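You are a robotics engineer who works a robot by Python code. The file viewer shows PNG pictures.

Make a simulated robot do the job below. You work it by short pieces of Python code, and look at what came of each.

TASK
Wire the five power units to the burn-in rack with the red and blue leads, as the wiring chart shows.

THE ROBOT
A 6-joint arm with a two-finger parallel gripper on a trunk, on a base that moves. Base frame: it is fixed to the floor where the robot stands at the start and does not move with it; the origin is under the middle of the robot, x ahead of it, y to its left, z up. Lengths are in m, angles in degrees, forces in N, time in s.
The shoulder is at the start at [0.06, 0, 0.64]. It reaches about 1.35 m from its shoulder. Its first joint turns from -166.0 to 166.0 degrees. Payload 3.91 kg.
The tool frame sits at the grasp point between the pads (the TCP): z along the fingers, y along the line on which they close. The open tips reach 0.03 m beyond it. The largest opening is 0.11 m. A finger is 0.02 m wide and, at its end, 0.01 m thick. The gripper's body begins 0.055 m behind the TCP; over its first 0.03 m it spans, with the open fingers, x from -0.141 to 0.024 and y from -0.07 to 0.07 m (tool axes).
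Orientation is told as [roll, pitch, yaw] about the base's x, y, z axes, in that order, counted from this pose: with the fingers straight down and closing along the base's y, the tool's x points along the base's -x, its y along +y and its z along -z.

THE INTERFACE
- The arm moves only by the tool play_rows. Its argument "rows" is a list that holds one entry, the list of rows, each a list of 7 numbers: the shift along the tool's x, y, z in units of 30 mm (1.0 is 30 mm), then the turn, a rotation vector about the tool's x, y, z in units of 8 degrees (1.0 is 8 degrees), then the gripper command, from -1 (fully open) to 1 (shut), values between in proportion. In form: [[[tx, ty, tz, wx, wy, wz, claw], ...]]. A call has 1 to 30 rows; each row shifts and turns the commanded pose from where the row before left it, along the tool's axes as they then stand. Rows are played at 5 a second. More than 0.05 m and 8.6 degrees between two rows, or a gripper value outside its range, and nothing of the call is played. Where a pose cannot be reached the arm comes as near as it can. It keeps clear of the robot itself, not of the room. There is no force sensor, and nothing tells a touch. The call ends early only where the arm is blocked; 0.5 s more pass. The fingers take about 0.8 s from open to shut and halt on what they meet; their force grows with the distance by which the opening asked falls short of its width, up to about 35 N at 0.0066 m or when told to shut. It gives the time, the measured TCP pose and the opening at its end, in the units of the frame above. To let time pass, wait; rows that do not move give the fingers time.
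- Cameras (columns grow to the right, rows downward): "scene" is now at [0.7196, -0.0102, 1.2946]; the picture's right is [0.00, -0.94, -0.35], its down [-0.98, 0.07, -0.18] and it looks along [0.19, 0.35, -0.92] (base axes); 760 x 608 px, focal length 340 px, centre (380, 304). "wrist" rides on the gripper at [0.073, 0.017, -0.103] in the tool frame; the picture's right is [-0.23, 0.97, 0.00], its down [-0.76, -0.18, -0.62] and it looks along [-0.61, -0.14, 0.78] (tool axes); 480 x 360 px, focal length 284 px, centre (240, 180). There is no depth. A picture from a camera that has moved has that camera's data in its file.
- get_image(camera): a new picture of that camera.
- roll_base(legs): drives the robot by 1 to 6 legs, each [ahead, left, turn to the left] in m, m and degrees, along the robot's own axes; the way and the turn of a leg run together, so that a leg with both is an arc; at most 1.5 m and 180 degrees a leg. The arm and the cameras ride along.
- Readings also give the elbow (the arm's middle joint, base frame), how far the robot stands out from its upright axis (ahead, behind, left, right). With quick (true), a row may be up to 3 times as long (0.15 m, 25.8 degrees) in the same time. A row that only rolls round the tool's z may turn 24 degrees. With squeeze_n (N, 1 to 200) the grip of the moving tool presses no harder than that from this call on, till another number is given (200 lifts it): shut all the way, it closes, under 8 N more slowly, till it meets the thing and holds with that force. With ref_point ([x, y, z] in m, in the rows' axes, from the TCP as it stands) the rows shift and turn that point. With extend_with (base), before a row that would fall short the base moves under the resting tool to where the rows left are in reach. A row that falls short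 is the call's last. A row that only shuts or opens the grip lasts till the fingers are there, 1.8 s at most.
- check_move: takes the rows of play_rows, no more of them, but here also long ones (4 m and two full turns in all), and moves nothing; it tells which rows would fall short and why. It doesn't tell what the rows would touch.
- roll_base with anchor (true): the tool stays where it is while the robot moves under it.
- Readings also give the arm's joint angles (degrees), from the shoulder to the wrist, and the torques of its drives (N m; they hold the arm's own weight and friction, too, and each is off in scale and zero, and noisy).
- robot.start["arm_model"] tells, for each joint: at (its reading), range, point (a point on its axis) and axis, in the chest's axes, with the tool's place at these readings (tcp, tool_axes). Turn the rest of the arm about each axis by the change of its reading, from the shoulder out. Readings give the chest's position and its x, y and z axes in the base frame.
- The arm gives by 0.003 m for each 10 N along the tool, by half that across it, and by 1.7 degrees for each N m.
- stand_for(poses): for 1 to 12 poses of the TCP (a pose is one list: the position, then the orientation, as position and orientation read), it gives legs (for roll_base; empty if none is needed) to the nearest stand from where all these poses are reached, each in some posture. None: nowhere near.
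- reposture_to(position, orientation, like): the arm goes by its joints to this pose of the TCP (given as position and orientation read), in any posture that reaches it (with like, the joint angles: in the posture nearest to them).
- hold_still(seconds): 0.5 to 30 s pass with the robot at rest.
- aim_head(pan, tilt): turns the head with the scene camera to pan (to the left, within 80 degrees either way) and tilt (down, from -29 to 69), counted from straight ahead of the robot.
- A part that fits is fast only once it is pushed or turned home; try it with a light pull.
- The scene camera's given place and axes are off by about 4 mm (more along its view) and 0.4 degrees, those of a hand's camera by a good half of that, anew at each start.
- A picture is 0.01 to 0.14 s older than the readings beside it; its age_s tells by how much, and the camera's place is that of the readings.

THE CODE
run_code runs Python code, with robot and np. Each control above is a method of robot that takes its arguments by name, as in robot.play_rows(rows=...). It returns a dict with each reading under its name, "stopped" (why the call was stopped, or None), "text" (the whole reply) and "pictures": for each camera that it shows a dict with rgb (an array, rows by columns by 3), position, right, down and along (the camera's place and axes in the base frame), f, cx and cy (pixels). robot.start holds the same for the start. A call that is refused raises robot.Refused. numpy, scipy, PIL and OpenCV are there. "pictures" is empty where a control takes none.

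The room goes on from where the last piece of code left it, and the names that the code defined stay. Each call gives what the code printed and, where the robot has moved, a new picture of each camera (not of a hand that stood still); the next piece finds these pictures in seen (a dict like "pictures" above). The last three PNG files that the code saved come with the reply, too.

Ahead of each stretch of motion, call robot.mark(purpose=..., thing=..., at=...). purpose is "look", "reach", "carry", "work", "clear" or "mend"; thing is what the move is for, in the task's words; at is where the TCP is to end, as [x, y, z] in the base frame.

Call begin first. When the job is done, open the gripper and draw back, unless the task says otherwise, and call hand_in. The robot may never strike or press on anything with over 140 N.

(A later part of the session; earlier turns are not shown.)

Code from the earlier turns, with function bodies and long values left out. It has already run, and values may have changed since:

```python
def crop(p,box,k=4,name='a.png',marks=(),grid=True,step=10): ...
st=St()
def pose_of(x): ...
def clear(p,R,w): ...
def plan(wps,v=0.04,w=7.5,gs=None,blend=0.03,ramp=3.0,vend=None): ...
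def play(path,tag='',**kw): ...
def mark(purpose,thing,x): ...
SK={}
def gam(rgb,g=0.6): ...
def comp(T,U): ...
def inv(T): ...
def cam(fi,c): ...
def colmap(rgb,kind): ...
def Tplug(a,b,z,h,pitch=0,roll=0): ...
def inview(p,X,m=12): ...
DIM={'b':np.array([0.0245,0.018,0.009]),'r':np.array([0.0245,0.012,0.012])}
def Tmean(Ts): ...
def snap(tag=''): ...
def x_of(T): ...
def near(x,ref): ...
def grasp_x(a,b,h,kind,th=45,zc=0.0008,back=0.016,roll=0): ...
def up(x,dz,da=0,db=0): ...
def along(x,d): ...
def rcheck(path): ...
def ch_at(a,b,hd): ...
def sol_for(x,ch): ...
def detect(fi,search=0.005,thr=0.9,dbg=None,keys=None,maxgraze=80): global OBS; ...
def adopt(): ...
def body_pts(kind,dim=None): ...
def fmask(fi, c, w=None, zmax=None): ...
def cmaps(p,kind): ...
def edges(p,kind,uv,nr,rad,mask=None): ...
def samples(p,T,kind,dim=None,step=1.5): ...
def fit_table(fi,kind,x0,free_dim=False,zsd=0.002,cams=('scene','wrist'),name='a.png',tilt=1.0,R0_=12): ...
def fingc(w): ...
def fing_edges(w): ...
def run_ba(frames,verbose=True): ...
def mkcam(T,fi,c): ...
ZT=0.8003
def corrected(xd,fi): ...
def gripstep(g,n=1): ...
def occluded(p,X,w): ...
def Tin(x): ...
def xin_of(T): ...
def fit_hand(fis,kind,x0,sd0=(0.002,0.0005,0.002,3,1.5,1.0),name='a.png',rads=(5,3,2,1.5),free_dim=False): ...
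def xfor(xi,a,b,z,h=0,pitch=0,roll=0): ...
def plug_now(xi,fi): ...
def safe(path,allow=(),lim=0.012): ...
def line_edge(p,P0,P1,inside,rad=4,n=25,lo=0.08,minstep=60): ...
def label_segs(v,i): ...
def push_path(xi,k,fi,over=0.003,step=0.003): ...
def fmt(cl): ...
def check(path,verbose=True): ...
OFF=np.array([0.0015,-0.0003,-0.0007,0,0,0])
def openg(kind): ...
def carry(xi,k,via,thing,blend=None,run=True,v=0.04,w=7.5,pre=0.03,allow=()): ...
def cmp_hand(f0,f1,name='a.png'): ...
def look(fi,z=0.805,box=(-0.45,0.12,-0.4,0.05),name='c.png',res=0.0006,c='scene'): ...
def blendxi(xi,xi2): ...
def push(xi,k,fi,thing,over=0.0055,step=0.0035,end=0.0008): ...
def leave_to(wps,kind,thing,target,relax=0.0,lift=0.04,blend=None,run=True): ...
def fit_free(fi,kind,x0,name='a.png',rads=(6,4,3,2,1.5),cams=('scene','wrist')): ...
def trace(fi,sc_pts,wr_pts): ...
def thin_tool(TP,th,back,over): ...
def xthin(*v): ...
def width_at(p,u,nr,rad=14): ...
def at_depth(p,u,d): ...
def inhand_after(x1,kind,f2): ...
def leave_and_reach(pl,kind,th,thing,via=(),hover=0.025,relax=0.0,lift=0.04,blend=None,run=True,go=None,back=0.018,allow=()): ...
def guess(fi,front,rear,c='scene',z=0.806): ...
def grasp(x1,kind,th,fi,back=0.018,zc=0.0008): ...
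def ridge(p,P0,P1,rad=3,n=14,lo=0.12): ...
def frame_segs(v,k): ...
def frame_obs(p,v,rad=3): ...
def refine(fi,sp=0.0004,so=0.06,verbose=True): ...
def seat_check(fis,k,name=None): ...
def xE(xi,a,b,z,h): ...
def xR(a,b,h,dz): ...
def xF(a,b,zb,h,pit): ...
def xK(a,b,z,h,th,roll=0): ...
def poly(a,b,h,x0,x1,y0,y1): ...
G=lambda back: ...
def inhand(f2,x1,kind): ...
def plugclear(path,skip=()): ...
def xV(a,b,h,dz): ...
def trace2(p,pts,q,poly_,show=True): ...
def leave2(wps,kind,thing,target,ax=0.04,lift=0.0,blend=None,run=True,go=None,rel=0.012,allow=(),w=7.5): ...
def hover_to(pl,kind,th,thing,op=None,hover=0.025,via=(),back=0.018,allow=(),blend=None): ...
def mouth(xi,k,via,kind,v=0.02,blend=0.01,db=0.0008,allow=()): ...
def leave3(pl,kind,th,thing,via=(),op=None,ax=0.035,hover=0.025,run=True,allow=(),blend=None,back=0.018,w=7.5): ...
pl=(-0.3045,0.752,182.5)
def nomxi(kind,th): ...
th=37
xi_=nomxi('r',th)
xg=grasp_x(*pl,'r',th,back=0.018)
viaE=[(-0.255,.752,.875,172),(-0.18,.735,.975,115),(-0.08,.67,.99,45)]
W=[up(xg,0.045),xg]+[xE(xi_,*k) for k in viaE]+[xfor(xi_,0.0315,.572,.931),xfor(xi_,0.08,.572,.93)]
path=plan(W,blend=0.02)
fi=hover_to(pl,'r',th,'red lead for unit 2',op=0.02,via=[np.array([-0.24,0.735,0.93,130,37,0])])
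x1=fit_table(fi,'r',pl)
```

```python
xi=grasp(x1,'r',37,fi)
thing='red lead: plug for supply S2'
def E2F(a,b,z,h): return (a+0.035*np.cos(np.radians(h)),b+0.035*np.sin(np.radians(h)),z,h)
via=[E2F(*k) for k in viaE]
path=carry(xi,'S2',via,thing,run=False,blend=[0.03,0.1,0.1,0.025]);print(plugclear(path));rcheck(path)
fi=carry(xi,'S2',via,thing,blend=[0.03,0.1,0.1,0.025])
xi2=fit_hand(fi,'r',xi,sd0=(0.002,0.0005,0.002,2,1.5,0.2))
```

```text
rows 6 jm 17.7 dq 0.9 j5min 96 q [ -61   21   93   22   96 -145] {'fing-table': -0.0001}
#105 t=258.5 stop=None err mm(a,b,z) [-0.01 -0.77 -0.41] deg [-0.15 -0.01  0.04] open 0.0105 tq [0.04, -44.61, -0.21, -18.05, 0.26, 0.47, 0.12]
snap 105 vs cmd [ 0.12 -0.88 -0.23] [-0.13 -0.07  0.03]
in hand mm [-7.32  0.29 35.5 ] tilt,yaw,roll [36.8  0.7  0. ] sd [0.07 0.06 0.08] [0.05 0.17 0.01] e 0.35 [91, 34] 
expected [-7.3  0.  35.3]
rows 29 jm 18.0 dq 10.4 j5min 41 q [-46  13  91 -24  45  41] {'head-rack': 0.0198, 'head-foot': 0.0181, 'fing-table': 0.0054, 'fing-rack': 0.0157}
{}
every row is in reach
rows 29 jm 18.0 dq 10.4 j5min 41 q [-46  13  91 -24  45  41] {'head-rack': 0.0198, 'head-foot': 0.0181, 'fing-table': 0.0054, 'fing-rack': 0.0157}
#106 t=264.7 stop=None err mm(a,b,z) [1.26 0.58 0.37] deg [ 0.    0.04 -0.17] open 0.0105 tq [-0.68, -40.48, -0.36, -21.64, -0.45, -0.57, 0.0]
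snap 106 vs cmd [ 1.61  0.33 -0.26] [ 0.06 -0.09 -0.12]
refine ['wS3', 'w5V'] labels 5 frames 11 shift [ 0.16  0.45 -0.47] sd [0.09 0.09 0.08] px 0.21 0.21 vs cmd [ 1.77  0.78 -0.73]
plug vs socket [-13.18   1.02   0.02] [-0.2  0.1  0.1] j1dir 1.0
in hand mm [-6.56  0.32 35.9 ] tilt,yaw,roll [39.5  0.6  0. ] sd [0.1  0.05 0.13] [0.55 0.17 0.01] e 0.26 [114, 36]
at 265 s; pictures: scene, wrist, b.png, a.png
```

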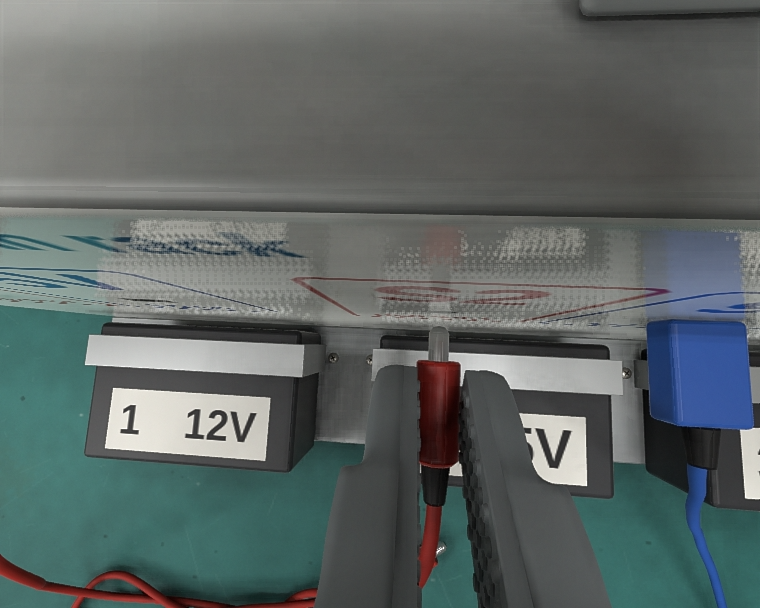

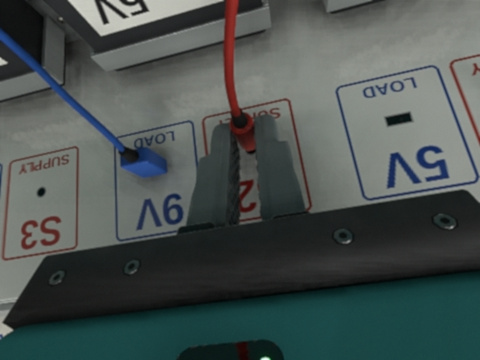

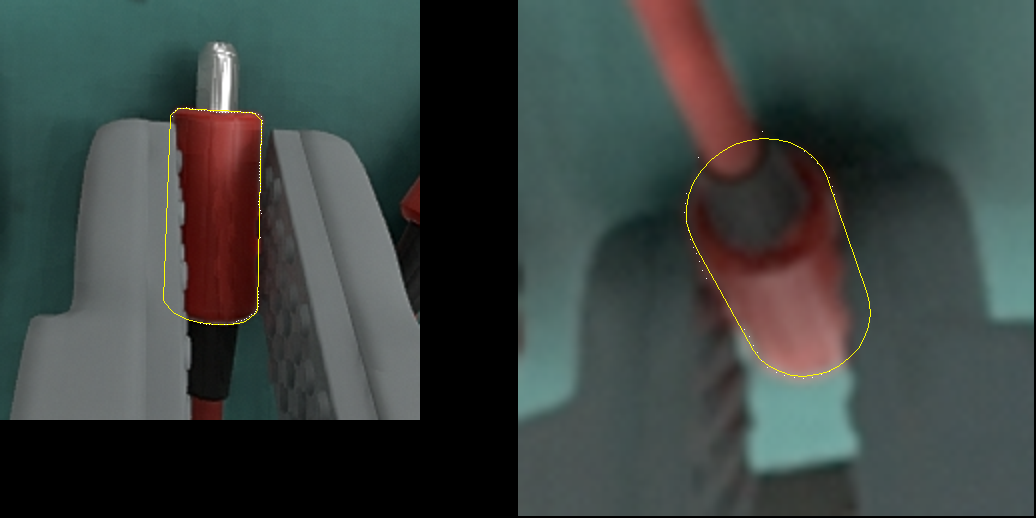

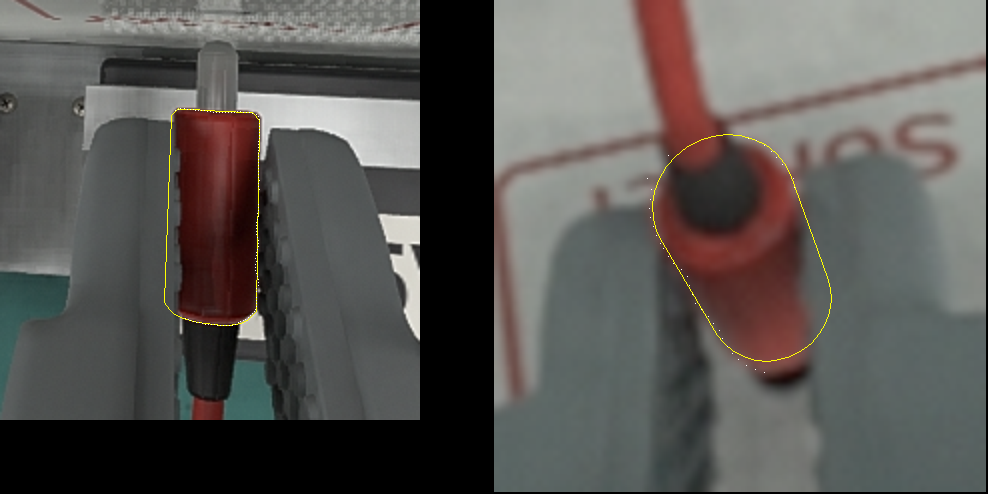

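```python
cmp_hand(105,fi)
print(fmt(clear(*pose_of(xfor(xi,*SK['S2'])),0.0118)))
```

```text
{'head-rack': 0.0174, 'head-chart': 0.015, 'head-foot': 0.0135, 'fing-rack': 0.0007}
at 265 s; pictures: a.png
```

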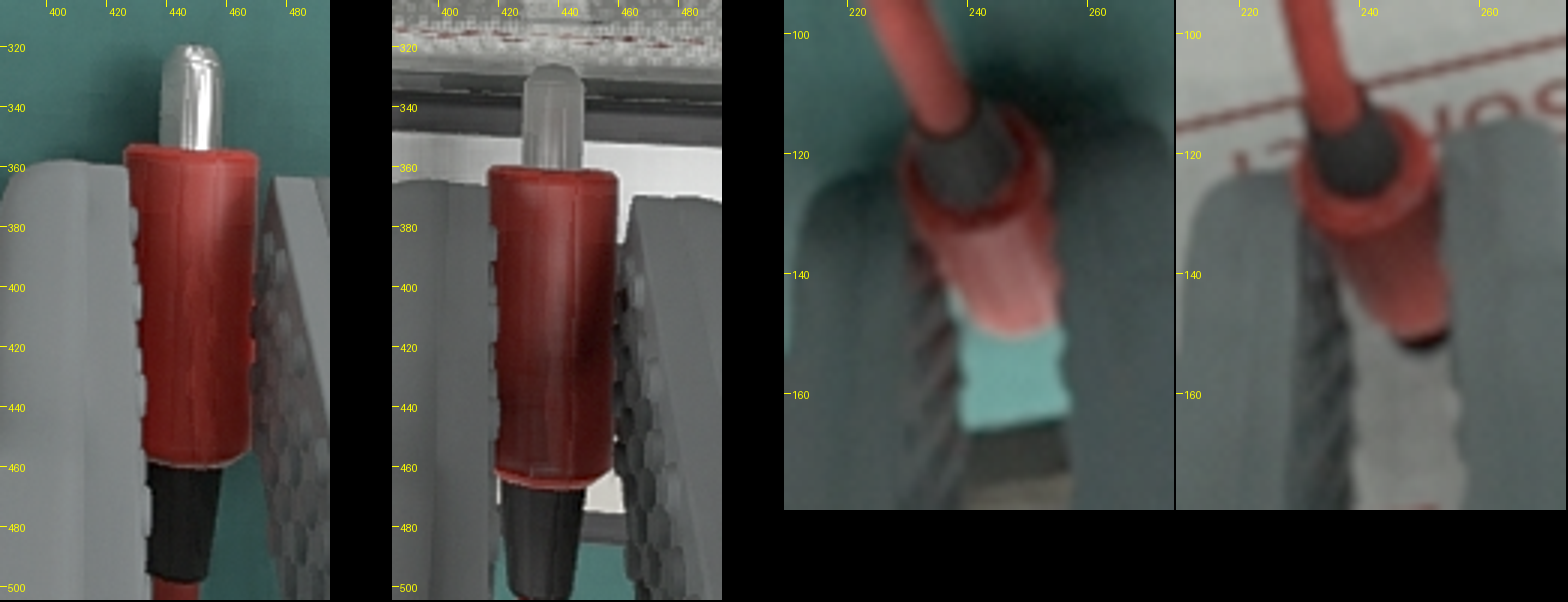

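```python
xb=xi.copy();xb[1]=0.0002;xb[4]=0.3;xb[5]=0
f=push(xb,'S2',fi,thing,end=0.0003);cmp_hand(fi,f)
```

```text
rows 10 jm 55.7 dq 1.3 j5min 45 q [-46  14  90 -23  45  39] {'head-rack': 0.0173, 'head-chart': 0.0106, 'head-foot': 0.0133, 'fing-rack': -0.0031}
#107 t=267.2 stop=None err mm(a,b,z) [ 2.8   0.84 -0.76] deg [ 0.31 -0.07  0.17] open 0.0105 tq [1.47, -42.95, -0.37, -21.08, -0.68, 0.39, 0.07]
snap 107 vs cmd [ 1.98  0.36 -0.32] [ 0.34 -0.15  0.14]
refine ['wS3', 'w5V'] labels 5 frames 12 shift [-0.46  0.21 -0.33] sd [0.1  0.08 0.07] px 0.25 0.08 vs cmd [ 1.52  0.57 -0.64]
seat [ 0.34 -0.02  0.12] [0.2 0.1 0.2]
at 267 s; pictures: scene, wrist, a.png
```

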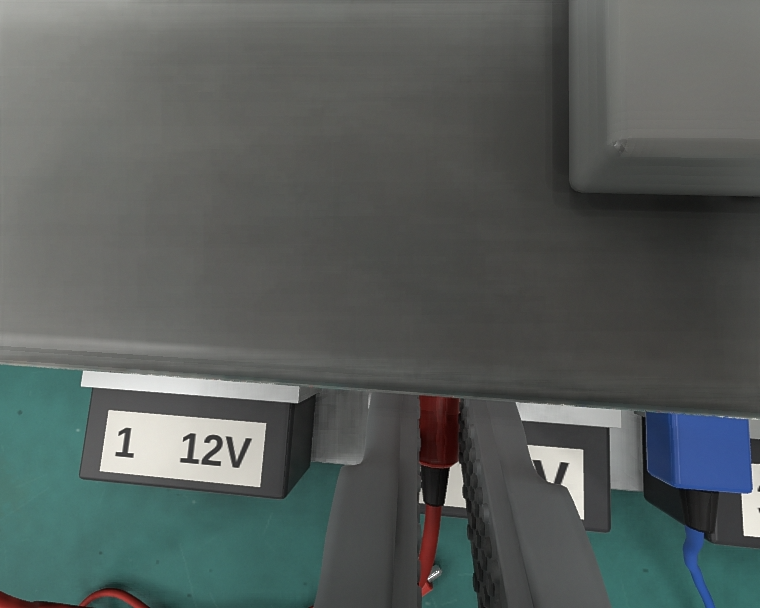

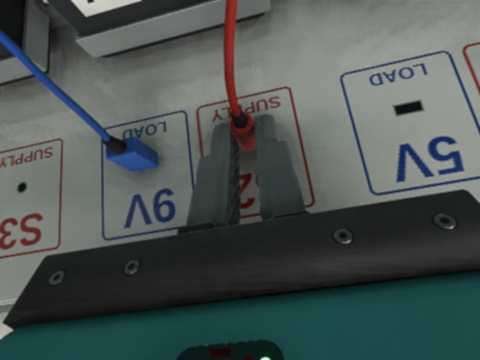

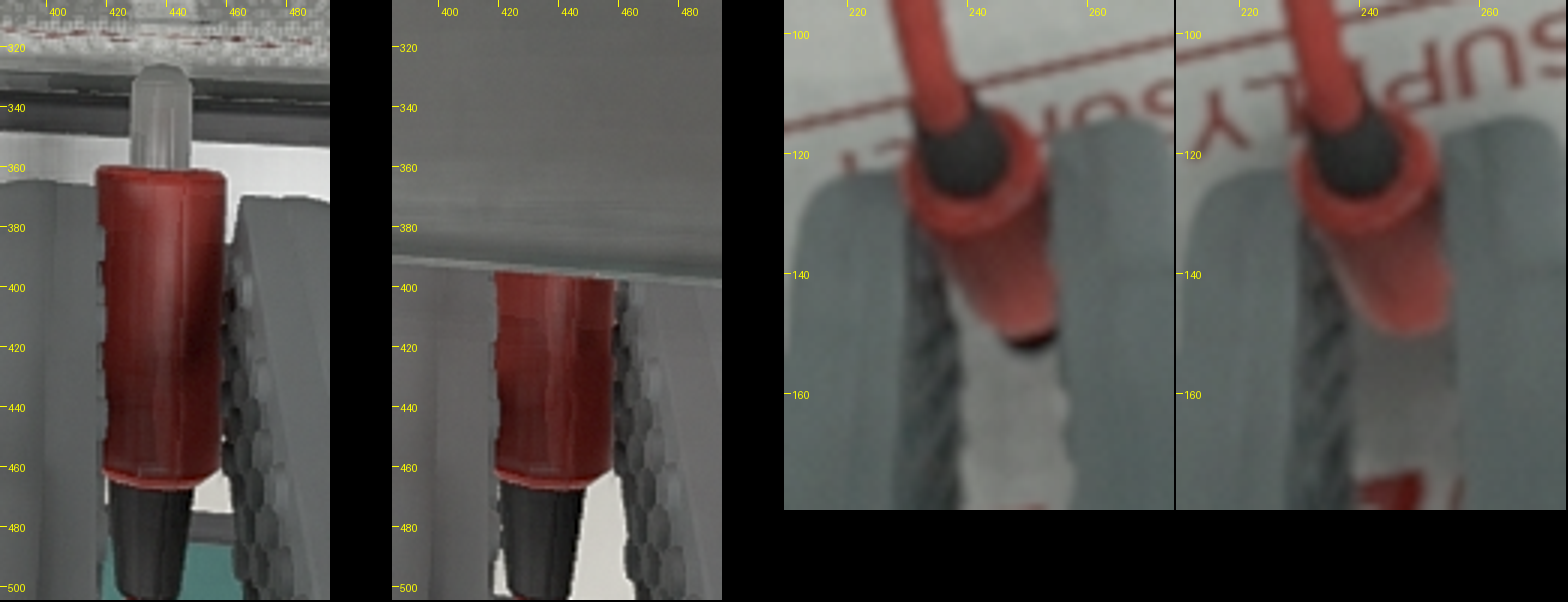

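```python
fi=leave2([np.array([-0.185,0.655,0.99,-30,39,0])],'r','red lead for unit 1: its other plug',[-0.115,0.58,0.83],ax=0.035,blend=[0.02])
look(fi,box=(-0.9,-0.4,-0.38,0.04),res=0.00045,name='c.png')
```

```text
rows 10 jm 42.4 dq 9.7 j5min 45 q [-67   5  98 -40  73  89] {'head-rack': 0.0231, 'head-chart': 0.0194, 'head-foot': 0.0191, 'fing-rack': 0.0056}
{}
#108 t=267.8 stop=None err mm(a,b,z) [ 0.68 -0.44  0.04] deg [-0.17 -0.17  0.21] open 0.0225 tq [-0.63, -40.64, 0.0, -21.63, -0.59, -0.67, 0.1]
#109 t=270.3 stop=None err mm(a,b,z) [-0.91 -0.73 -0.2 ] deg [-0.15 -0.26  0.37] open 0.0274 tq [-0.15, -30.27, -0.32, -20.59, -0.95, -0.03, 0.04]
snap 109 vs cmd [-1.13 -1.45 -0.35] [-0.14 -0.29  0.3 ]
at 270 s; pictures: scene, wrist, c.png
```

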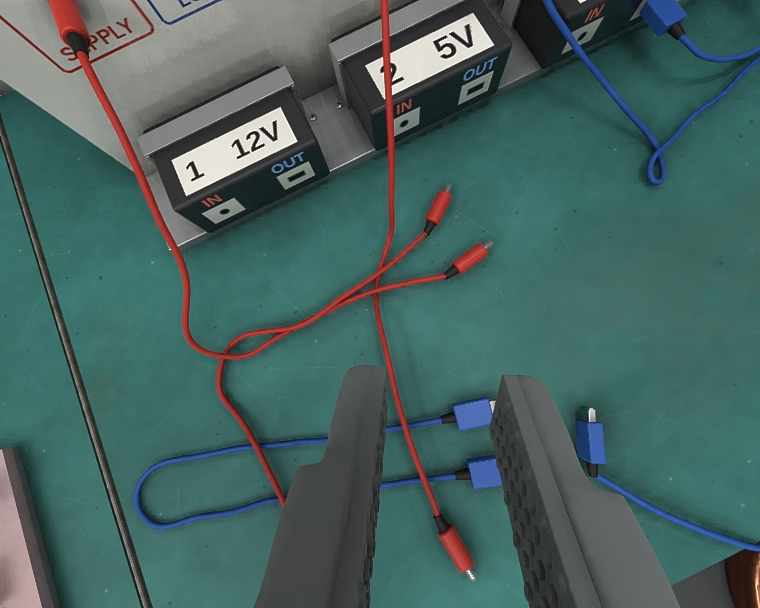

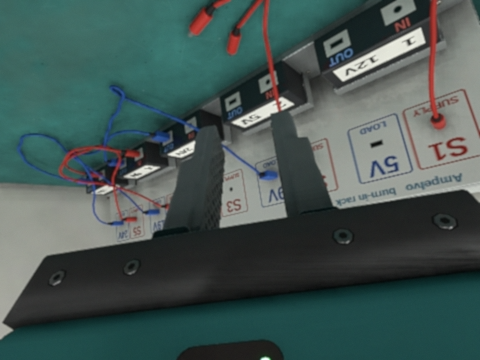

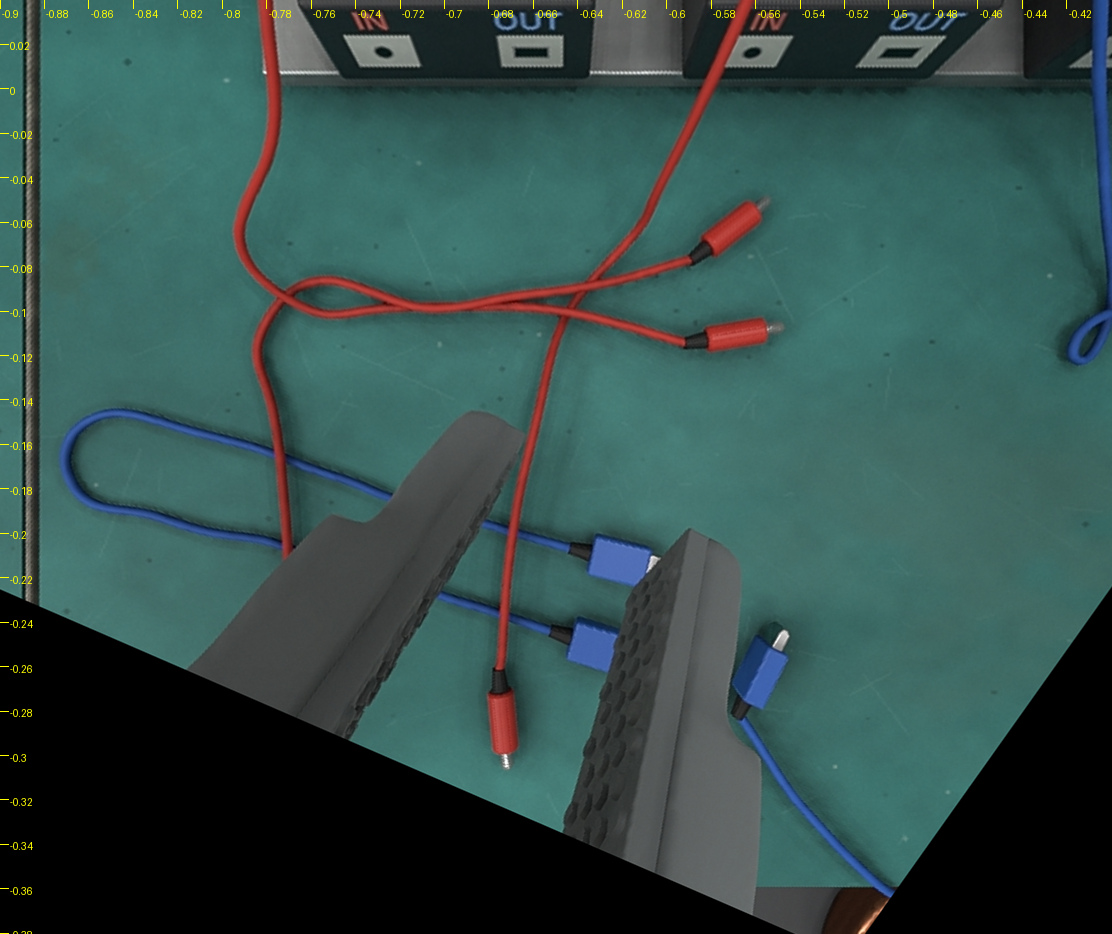

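```python
e2=fit_table(fi,'r',guess(fi,(484,250),(459,266),z=0.808),R0_=6,name=None)
pl=e2[[0,1,3]]
fi=hover_to(pl,'r',43,'red lead for unit 1: its other plug',op=0.024)
x1=fit_table(fi,'r',pl)
```

```text
plug a,b,z [-0.1086  0.5571  0.8062] h,pitch,roll [-80.5   0.9   0. ] dim  sd [0.12 0.12 0.29] [0.44 1.19 0.01] e 0.08 [64, 49]
rows 11 jm 23.0 dq 5.3 j5min 73 q [-58  20  94 -36  91 128] {}
{}
#110 t=272.9 stop=None err mm(a,b,z) [-0.39 -0.11  1.13] deg [-0.26 -0.26  0.  ] open 0.0244 tq [0.14, -44.27, -0.14, -19.63, -0.88, 0.53, 0.03]
snap 110 vs cmd [-0.84 -0.91 -0.03] [-0.31 -0.26 -0.02]
plug a,b,z [-0.1087  0.557   0.8062] h,pitch,roll [-80.2   1.7  -0. ] dim  sd [0.03 0.05 0.09] [0.12 0.54 0.01] e 0.10 [149, 60]
at 273 s; pictures: scene, wrist, a.png
```

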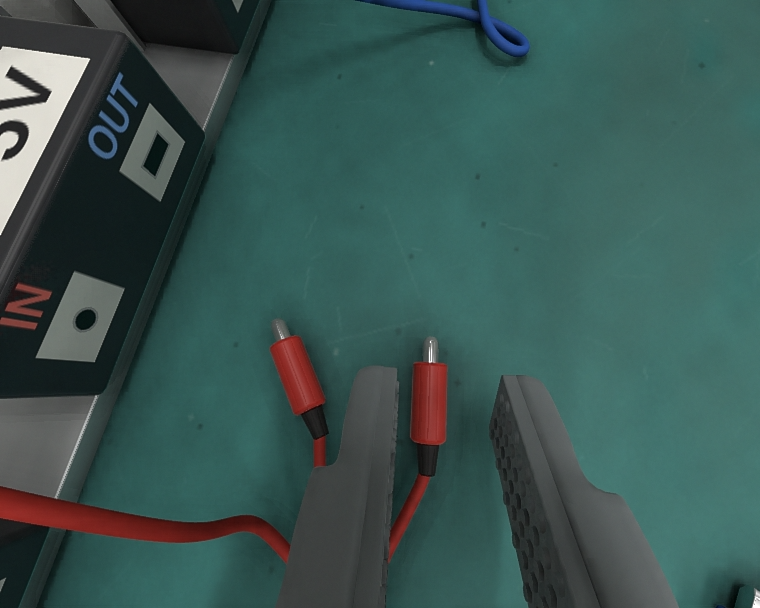

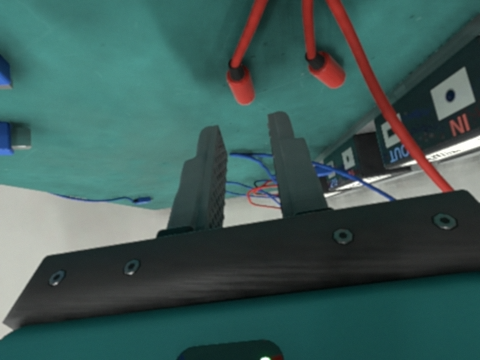

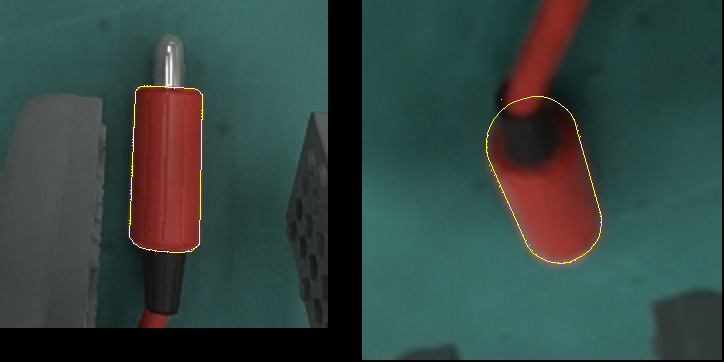

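```python
xi=grasp(x1,'r',43,fi)
thing='red lead: plug for unit 1 IN'
W=[xE(xi,-0.135,.593,.822,-78),xE(xi,-0.19,.625,.845,-60),xE(xi,-0.16,.69,.885,-25),xfor(xi,-0.045,.719,.862,0)-OFF]
path=plan(W,blend=[0.015,0.04,0.06],ramp=3.5);safe(path,allow=('fing-table',));print(plugclear(path));rcheck(path)
mark('carry',thing,xfor(xi,*SK['1IN']))
play(path,'hover');fi=snap()
```

```text
rows 6 jm 24.1 dq 0.8 j5min 89 q [-58  21  95 -36  89 129] {'fing-table': 0.0002}
#111 t=274.5 stop=None err mm(a,b,z) [-0.6  -1.94  0.5 ] deg [-0.03 -0.14  0.03] open 0.0102 tq [-0.22, -44.74, -0.3, -18.97, -0.88, 0.68, 0.04]
snap 111 vs cmd [-0.79 -1.32  0.5 ] [-0.11 -0.18  0.1 ]
in hand mm [-6.89 -0.15 38.45] tilt,yaw,roll [42.8 -0.7 -0. ] sd [0.07 0.04 0.08] [0.06 0.15 0.01] e 0.35 [121, 42] 
expected [-6.6  0.  38.4]
rows 15 jm 26.2 dq 6.4 j5min 42 q [-62  13 100 -44  42  70] {'fing-table': 0.0035}
{}
every row is in reach
#112 t=278.0 stop=None err mm(a,b,z) [-0.93 -0.19 -0.75] deg [-0.    0.07  0.09] open 0.0102 tq [-0.04, -39.67, -0.19, -20.9, -0.68, -0.51, 0.1]
snap 112 vs cmd [-0.34 -0.48 -0.14] [ 0.   -0.04  0.03]
at 278 s; pictures: scene, wrist, b.png
```

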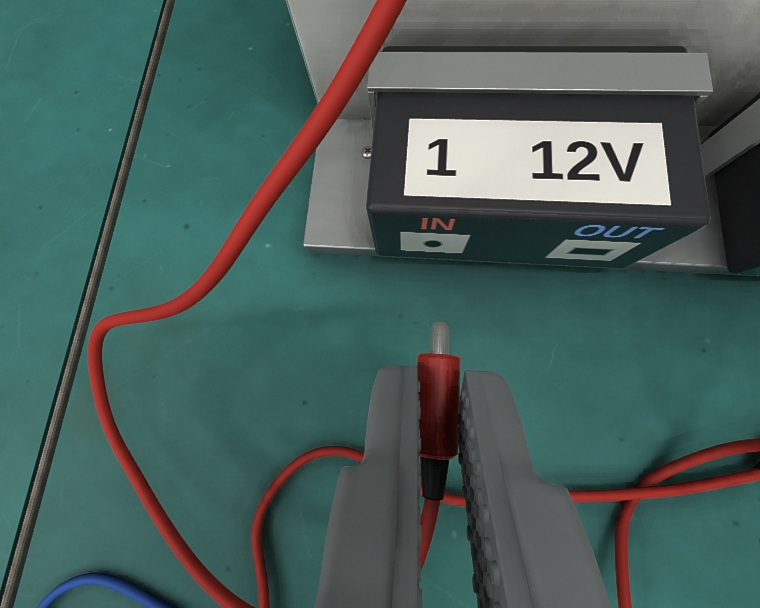

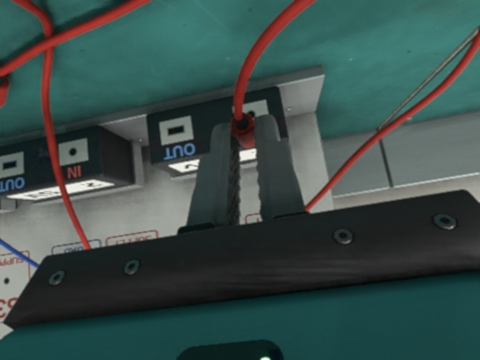

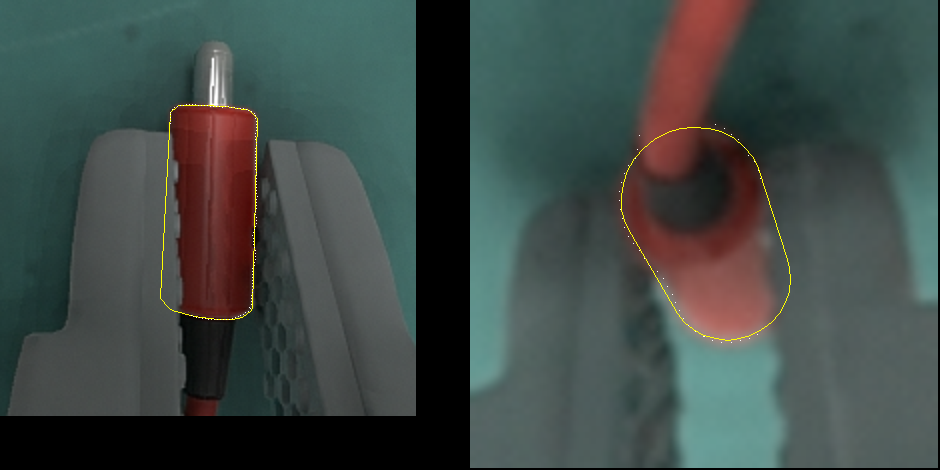

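```python
fi,xi2=mouth(xi,'1IN',[(-0.036,.7205,.833,0)],'r',db=0.0004,blend=0.012)
```

```text
rows 6 jm 46.1 dq 1.1 j5min 39 q [-60  16  99 -45  39  70] {'fing-units': 0.0182}
{'S1-head': 0.027}
#113 t=279.7 stop=None err mm(a,b,z) [-1.   -2.14 -0.99] deg [-0.    0.07 -0.11] open 0.0102 tq [-0.15, -41.71, 0.03, -20.4, -0.68, -0.49, 0.03]
snap 113 vs cmd [-0.61 -2.6  -1.32] [ 0.02 -0.04 -0.03]
refine ['s1OUT', 's1IN', 'w2IN', 'w1OUT'] labels 3 frames 0 shift [0.3  1.32 0.13] sd [0.07 0.09 0.13] px 0.3 0.2 vs cmd [-0.31 -1.28 -1.19]
in hand mm [-7.05 -0.01 38.15] tilt,yaw,roll [42.  -0.7 -0. ] sd [0.12 0.04 0.1 ] [0.5  0.15 0.01] e 0.18 [123, 40] 
plug vs socket [-15.39  -0.46  -0.14] [-0.1  0.8  0. ] j1dir 1.0
at 280 s; pictures: scene, wrist, a.png
```

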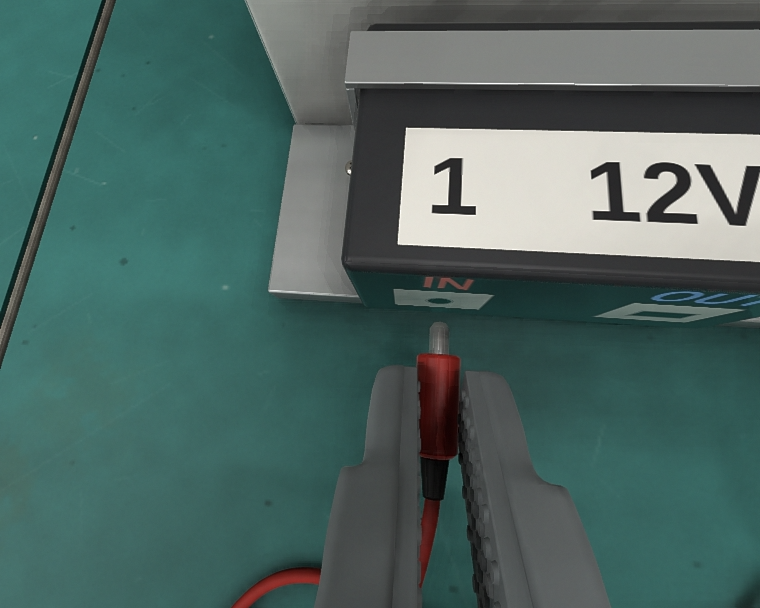

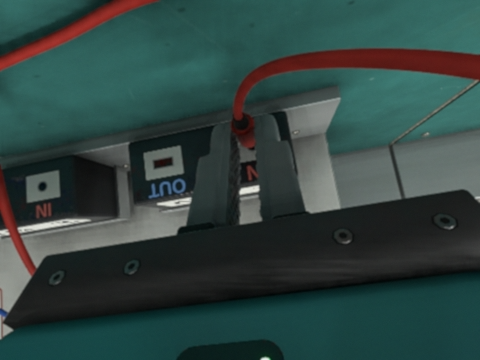

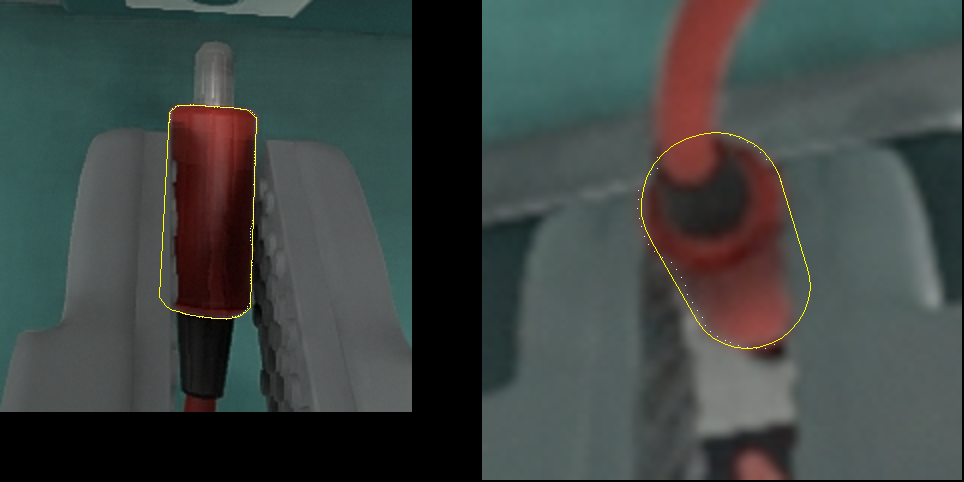

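```python
xb=blendxi(xi,xi2)
f=push(xb,'1IN',fi,thing,end=0.0003);cmp_hand(fi,f)
```

```text
rows 11 jm 48.2 dq 1.0 j5min 39 q [-59  17  97 -44  39  69] {'fing-units': -0.0014}
#114 t=282.2 stop=None err mm(a,b,z) [ 0.31 -1.76 -0.87] deg [-0.08  0.43  0.2 ] open 0.0102 tq [0.78, -45.81, -0.65, -22.39, -1.14, -0.58, 0.07]
snap 114 vs cmd [ 0.86 -1.94 -1.  ] [-0.07  0.38  0.22]
refine ['w2IN', 'w1OUT'] labels 3 frames 0 shift [0.29 0.27 0.26] sd [0.1  0.12 0.18] px 0.35 0.14 vs cmd [ 1.15 -1.68 -0.74]
seat [ 0.38 -0.29  0.22] [ 0.3 -0.4 -0.1]
at 282 s; pictures: scene, wrist, a.png
```

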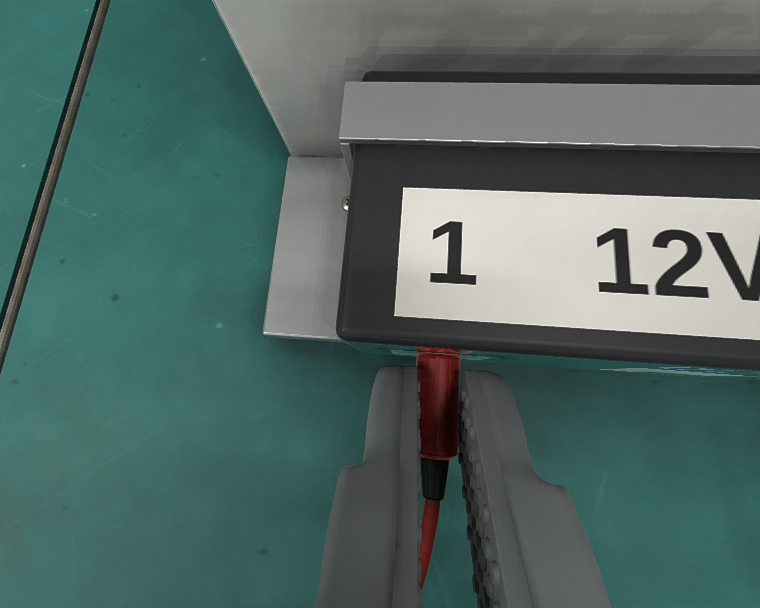

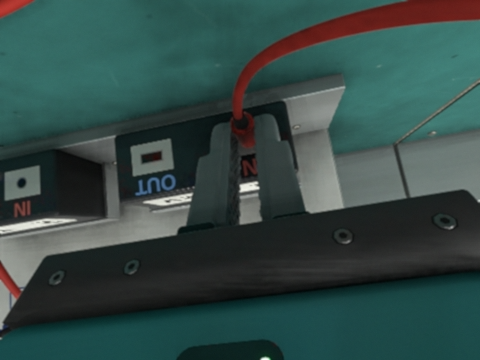

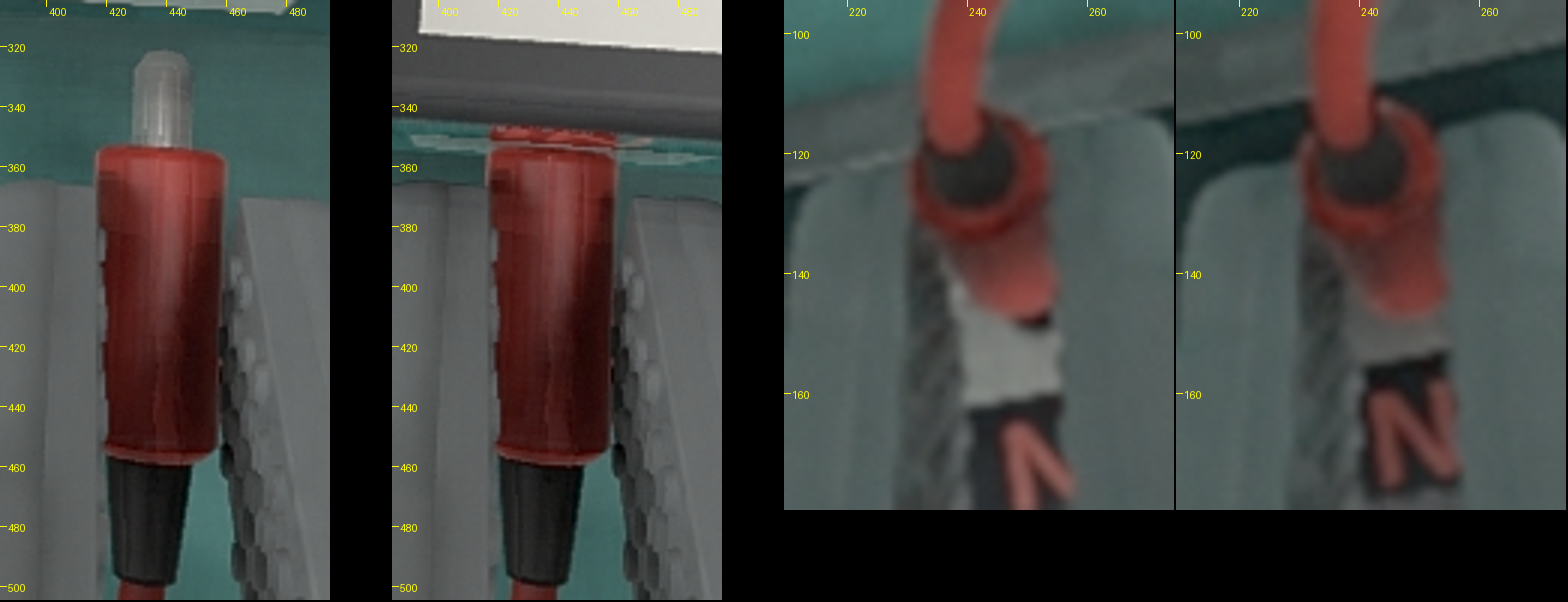

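```python
fi=leave2([np.array([-0.17,0.69,0.965,45,40,0])],'r','red lead for unit 3',[-0.285,0.78,0.83],ax=0.045,blend=[0.02])
look(fi,box=(-0.95,-0.45,-0.38,0.04),res=0.00045,name='c.png')
```

```text
rows 10 jm 40.6 dq 15.5 j5min 31 q [-56   0 106   8  34 -12] {'fing-units': 0.0082}
{'S1-head': 0.0231}
#115 t=282.8 stop=None err mm(a,b,z) [ 0.47 -0.97  0.33] deg [-0.15  0.03  0.13] open 0.0223 tq [-0.64, -42.94, -0.26, -20.24, -0.7, -0.52, 0.14]
#116 t=285.2 stop=None err mm(a,b,z) [-1.21 -0.39  0.4 ] deg [-0.02 -0.3  -0.03] open 0.0274 tq [-0.67, -25.85, -0.48, -21.15, 0.07, -1.03, 0.06]
snap 116 vs cmd [-0.69 -0.65 -0.4 ] [ 0.03 -0.23  0.01]
at 285 s; pictures: scene, wrist, c.png
```

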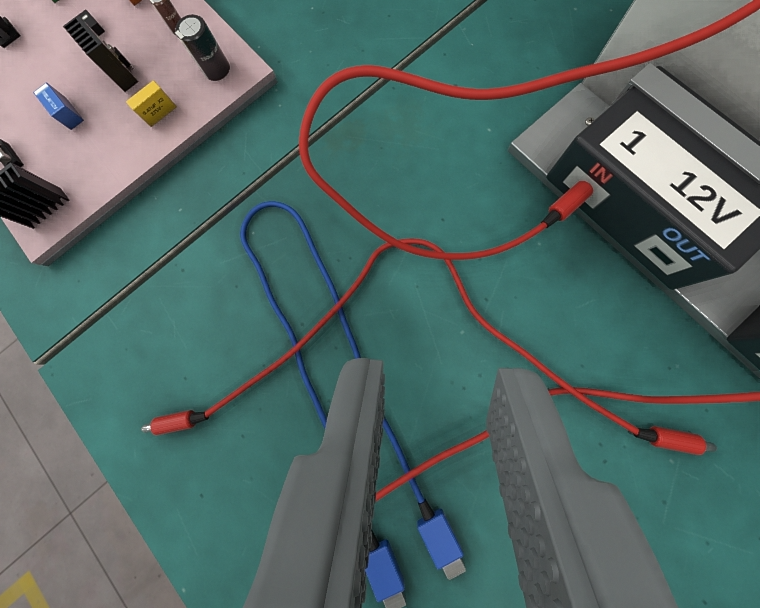

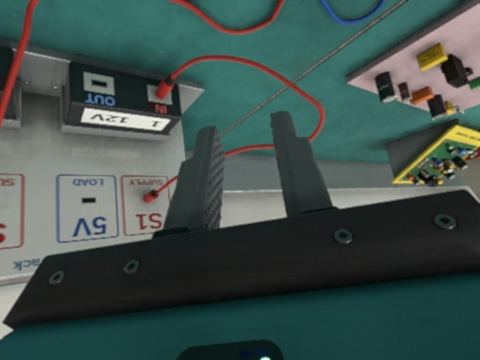

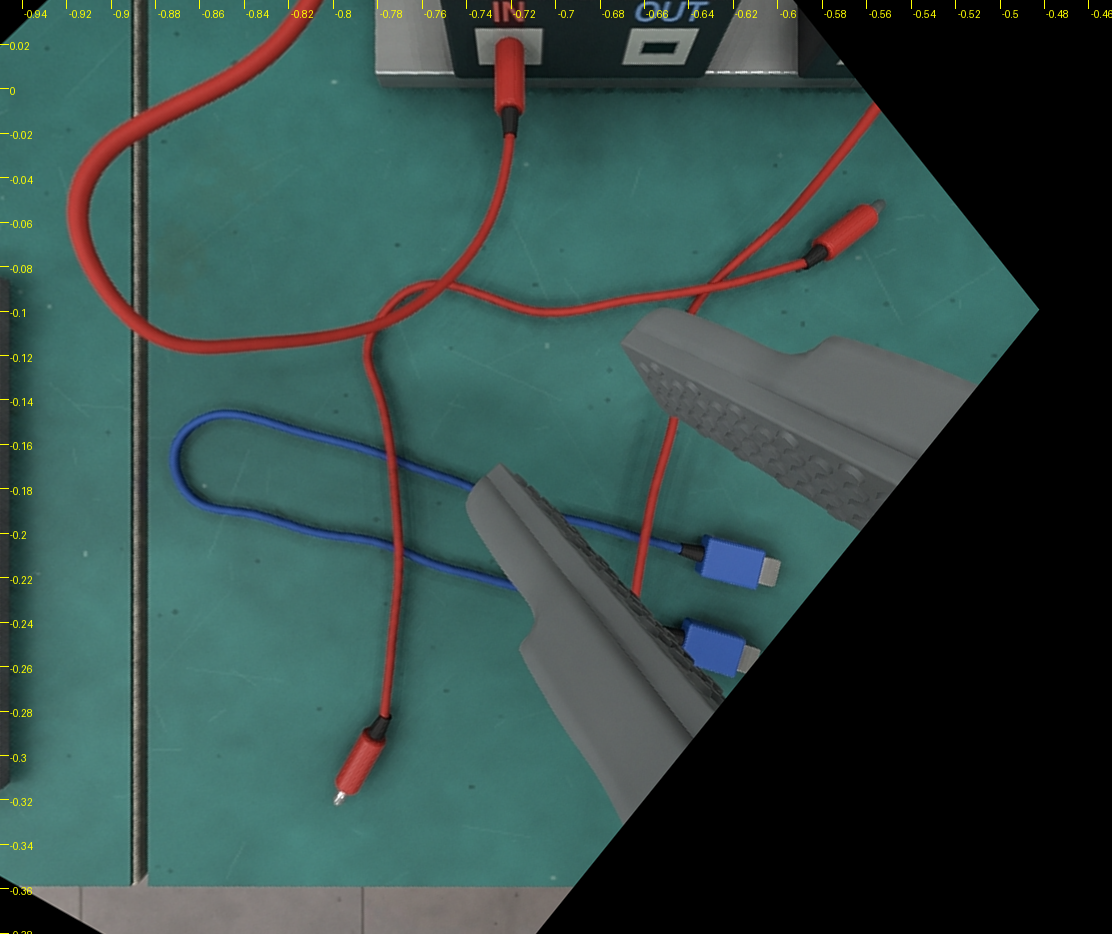

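```python
d2=fit_table(110,'r',guess(110,(287,343),(309,406),z=0.808),R0_=8,name='a.png')
P=trace2(cam(109,'scene'),[(385,20),(388,80),(391,140),(392,190),(391,230),(384,255),(377,285)],cam(110,'wrist'),[(333,0),(360,55),(385,110),(420,160),(450,190)])
c,s=np.cos(np.radians(d2[3])),np.sin(np.radians(d2[3]))
d=P[:,:2]-d2[:2];print(np.round(np.c_[d@[c,s],d@[-s,c],P[:,2]-ZT]*1e3))
P2=trace2(cam(109,'scene'),[(385,20),(388,80),(391,140),(392,190),(391,230)],cam(116,'scene'),[(760,398),(680,399),(620,396),(580,391),(550,393)])
```

```text
plug a,b,z [-0.0555  0.5615  0.8063] h,pitch,roll [-52.    0.6  -0. ] dim  sd [0.04 0.03 0.08] [0.13 0.3  0.01] e 0.10 [139, 63]
(385, 20) [0.007 0.564 0.888] 86.7 []
(388, 80) [-0.014  0.581  0.883] 38.9 []
(391, 140) [-0.037  0.597  0.875] 0.3 []
(392, 190) [-0.055  0.606  0.852] 0.2 []
(391, 230) [-0.068  0.615  0.821] 0.0 []
(384, 255) [-0.079  0.627  0.809] 1.1 []
(377, 285) [-0.095  0.644  0.823] 42.6 []
[[ 37.  51.  88.]
 [ 10.  44.  83.]
 [-17.  36.  75.]
 [-35.  28.  52.]
 [-50.  23.  21.]
 [-66.  22.   8.]
 [-89.  20.  23.]]
(385, 20) [-0.09   0.634  0.968] 472.8 []
(388, 80) [-0.049  0.604  0.903] 143.5 []
(391, 140) [-0.042  0.596  0.87 ] 42.0 []
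(392, 190) [-0.063  0.609  0.867] 1.0 []
(391, 230) [-0.075  0.617  0.841] 0.2 []
at 285 s; pictures: a.png
```

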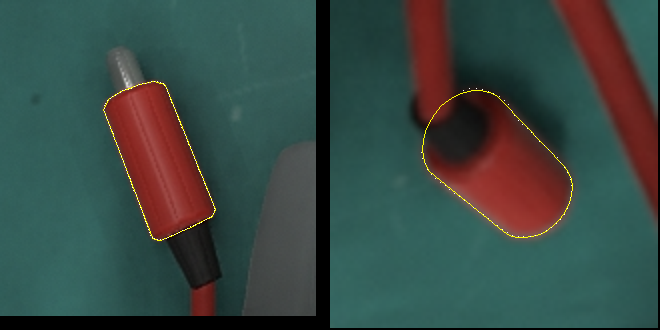

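```python
pl=d2[[0,1,3]]
fi=hover_to(pl,'r',40,'red lead for unit 3',op=0.02,via=[np.array([-0.115,0.585,0.935,-35,40,0])],blend=[0.06,0.02])
x1=fit_table(fi,'r',pl)
```

```text
rows 17 jm 39.7 dq 13.3 j5min 33 q [-57  16  98 -43  72 107] {}
{}
#117 t=289.1 stop=None err mm(a,b,z) [-0.44 -0.55  1.27] deg [0.13 0.   0.41] open 0.0199 tq [-0.27, -40.55, -0.36, -19.81, -0.98, 0.15, 0.08]
snap 117 vs cmd [-0.36 -0.51  0.78] [ 0.12 -0.01  0.36]
plug a,b,z [-0.0567  0.5603  0.8069] h,pitch,roll [-51.7   1.2  -0. ] dim  sd [0.04 0.04 0.1 ] [0.12 0.48 0.01] e 0.11 [147, 61]
at 289 s; pictures: scene, wrist, a.png
```

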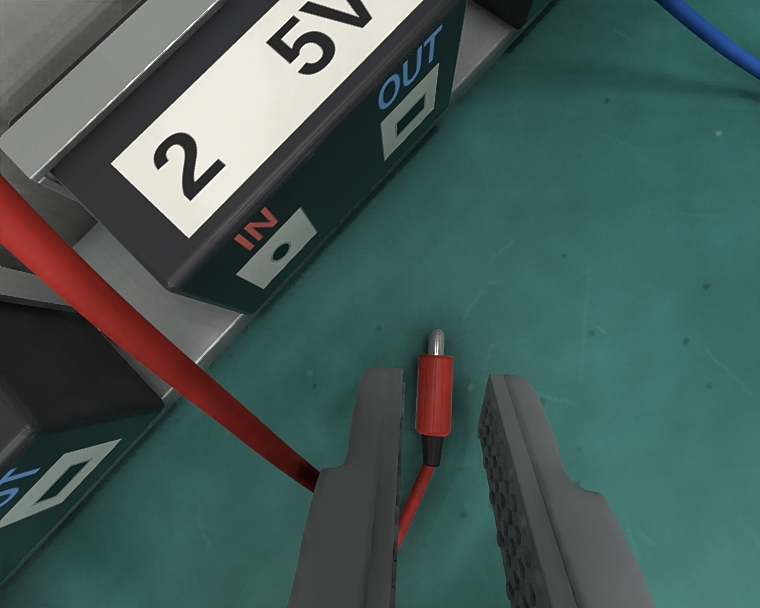

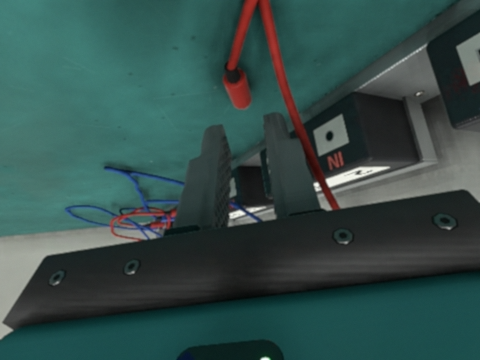

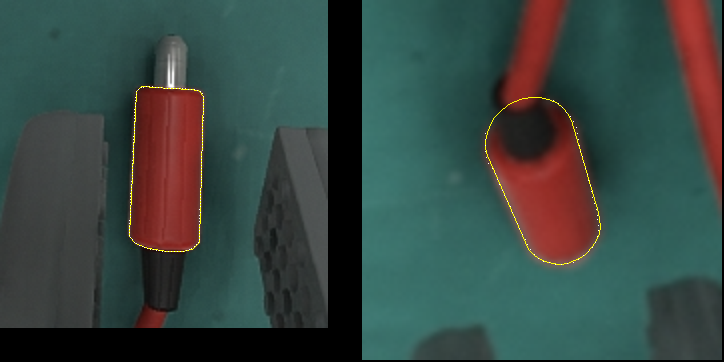

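```python
xi=grasp(x1,'r',40,fi)
thing='red lead: plug for unit 3 IN'
W=[xE(xi,*k) for k in [(-0.085,.57,.835,-52),(-0.115,.51,.90,-42),(-0.18,.55,1.06,-25),(-0.255,.69,1.19,-8),(-0.255,.66,1.28,-3),(-0.235,.285,1.275,0)]]
path=plan(W,blend=[0.02,0.05,0.08,0.04,0.06],ramp=4);safe(path,allow=('fing-table',));print(plugclear(path),np.abs(st.Q[:,4]).max());rcheck(path)
```

```text
rows 6 jm 43.5 dq 0.8 j5min 70 q [-57  17 100 -43  70 108] {'fing-table': -0.0001}
#118 t=291.0 stop=None err mm(a,b,z) [-0.23 -0.52  0.51] deg [ 0.14  0.29 -0.1 ] open 0.0104 tq [0.09, -41.8, 0.0, -19.49, -0.99, 0.3, 0.05]
snap 118 vs cmd [ 0.04 -0.64  0.2 ] [ 0.13  0.16 -0.07]
in hand mm [-6.66  0.28 36.93] tilt,yaw,roll [39.9  0.9  0. ] sd [0.07 0.05 0.07] [0.05 0.17 0.01] e 0.36 [122, 42] 
expected [-8.   0.  36.5]
rows 28 jm 31.4 dq 5.7 j5min 68 q [-26 -17  86  -6  71   8] {'fing-table': 0.004}
{} 83.56223346091211
every row is in reach
at 291 s; pictures: scene, wrist, b.png
```

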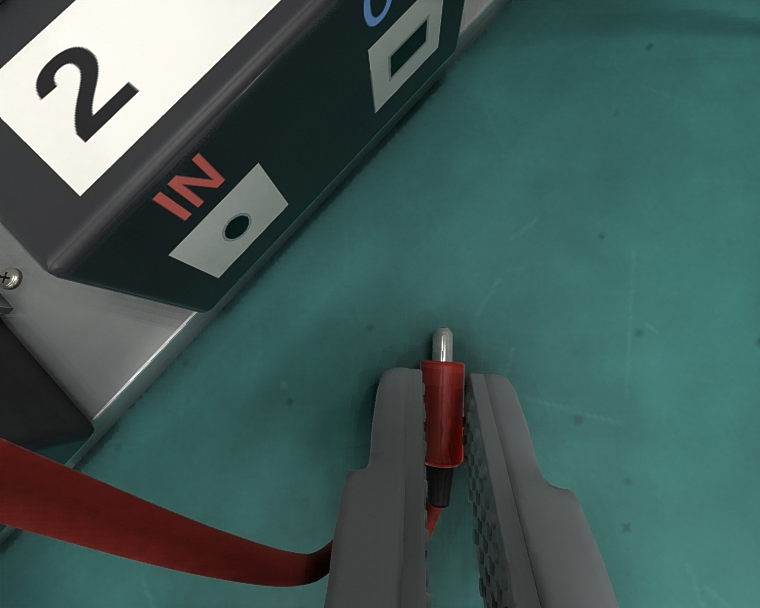

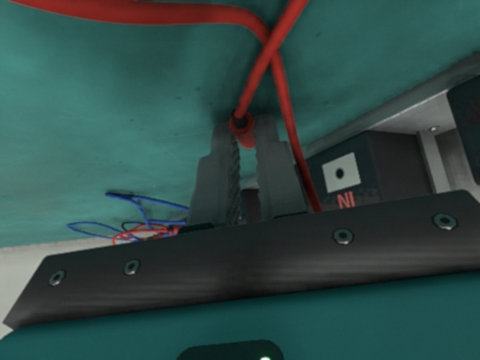

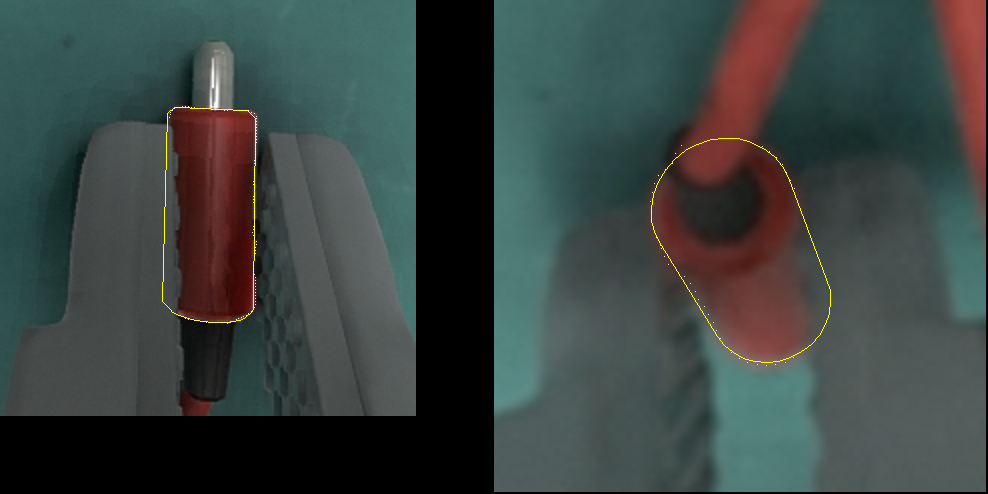

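```python
mark('carry',thing,xfor(xi,*SK['3IN']))
play(path,'high');fi=snap()
look(fi,box=(-0.9,-0.05,-0.42,0.06),res=0.0007,name='c.png')
```

```text
#119 t=297.9 stop=None err mm(a,b,z) [ 0.33 -1.28  1.32] deg [0.08 0.07 0.01] open 0.0104 tq [-0.45, -7.25, -0.46, -19.2, -0.18, -1.12, 0.06]
snap 119 vs cmd [ 0.81 -1.22  0.47] [ 0.11  0.   -0.14]
at 298 s; pictures: scene, wrist, c.png
```

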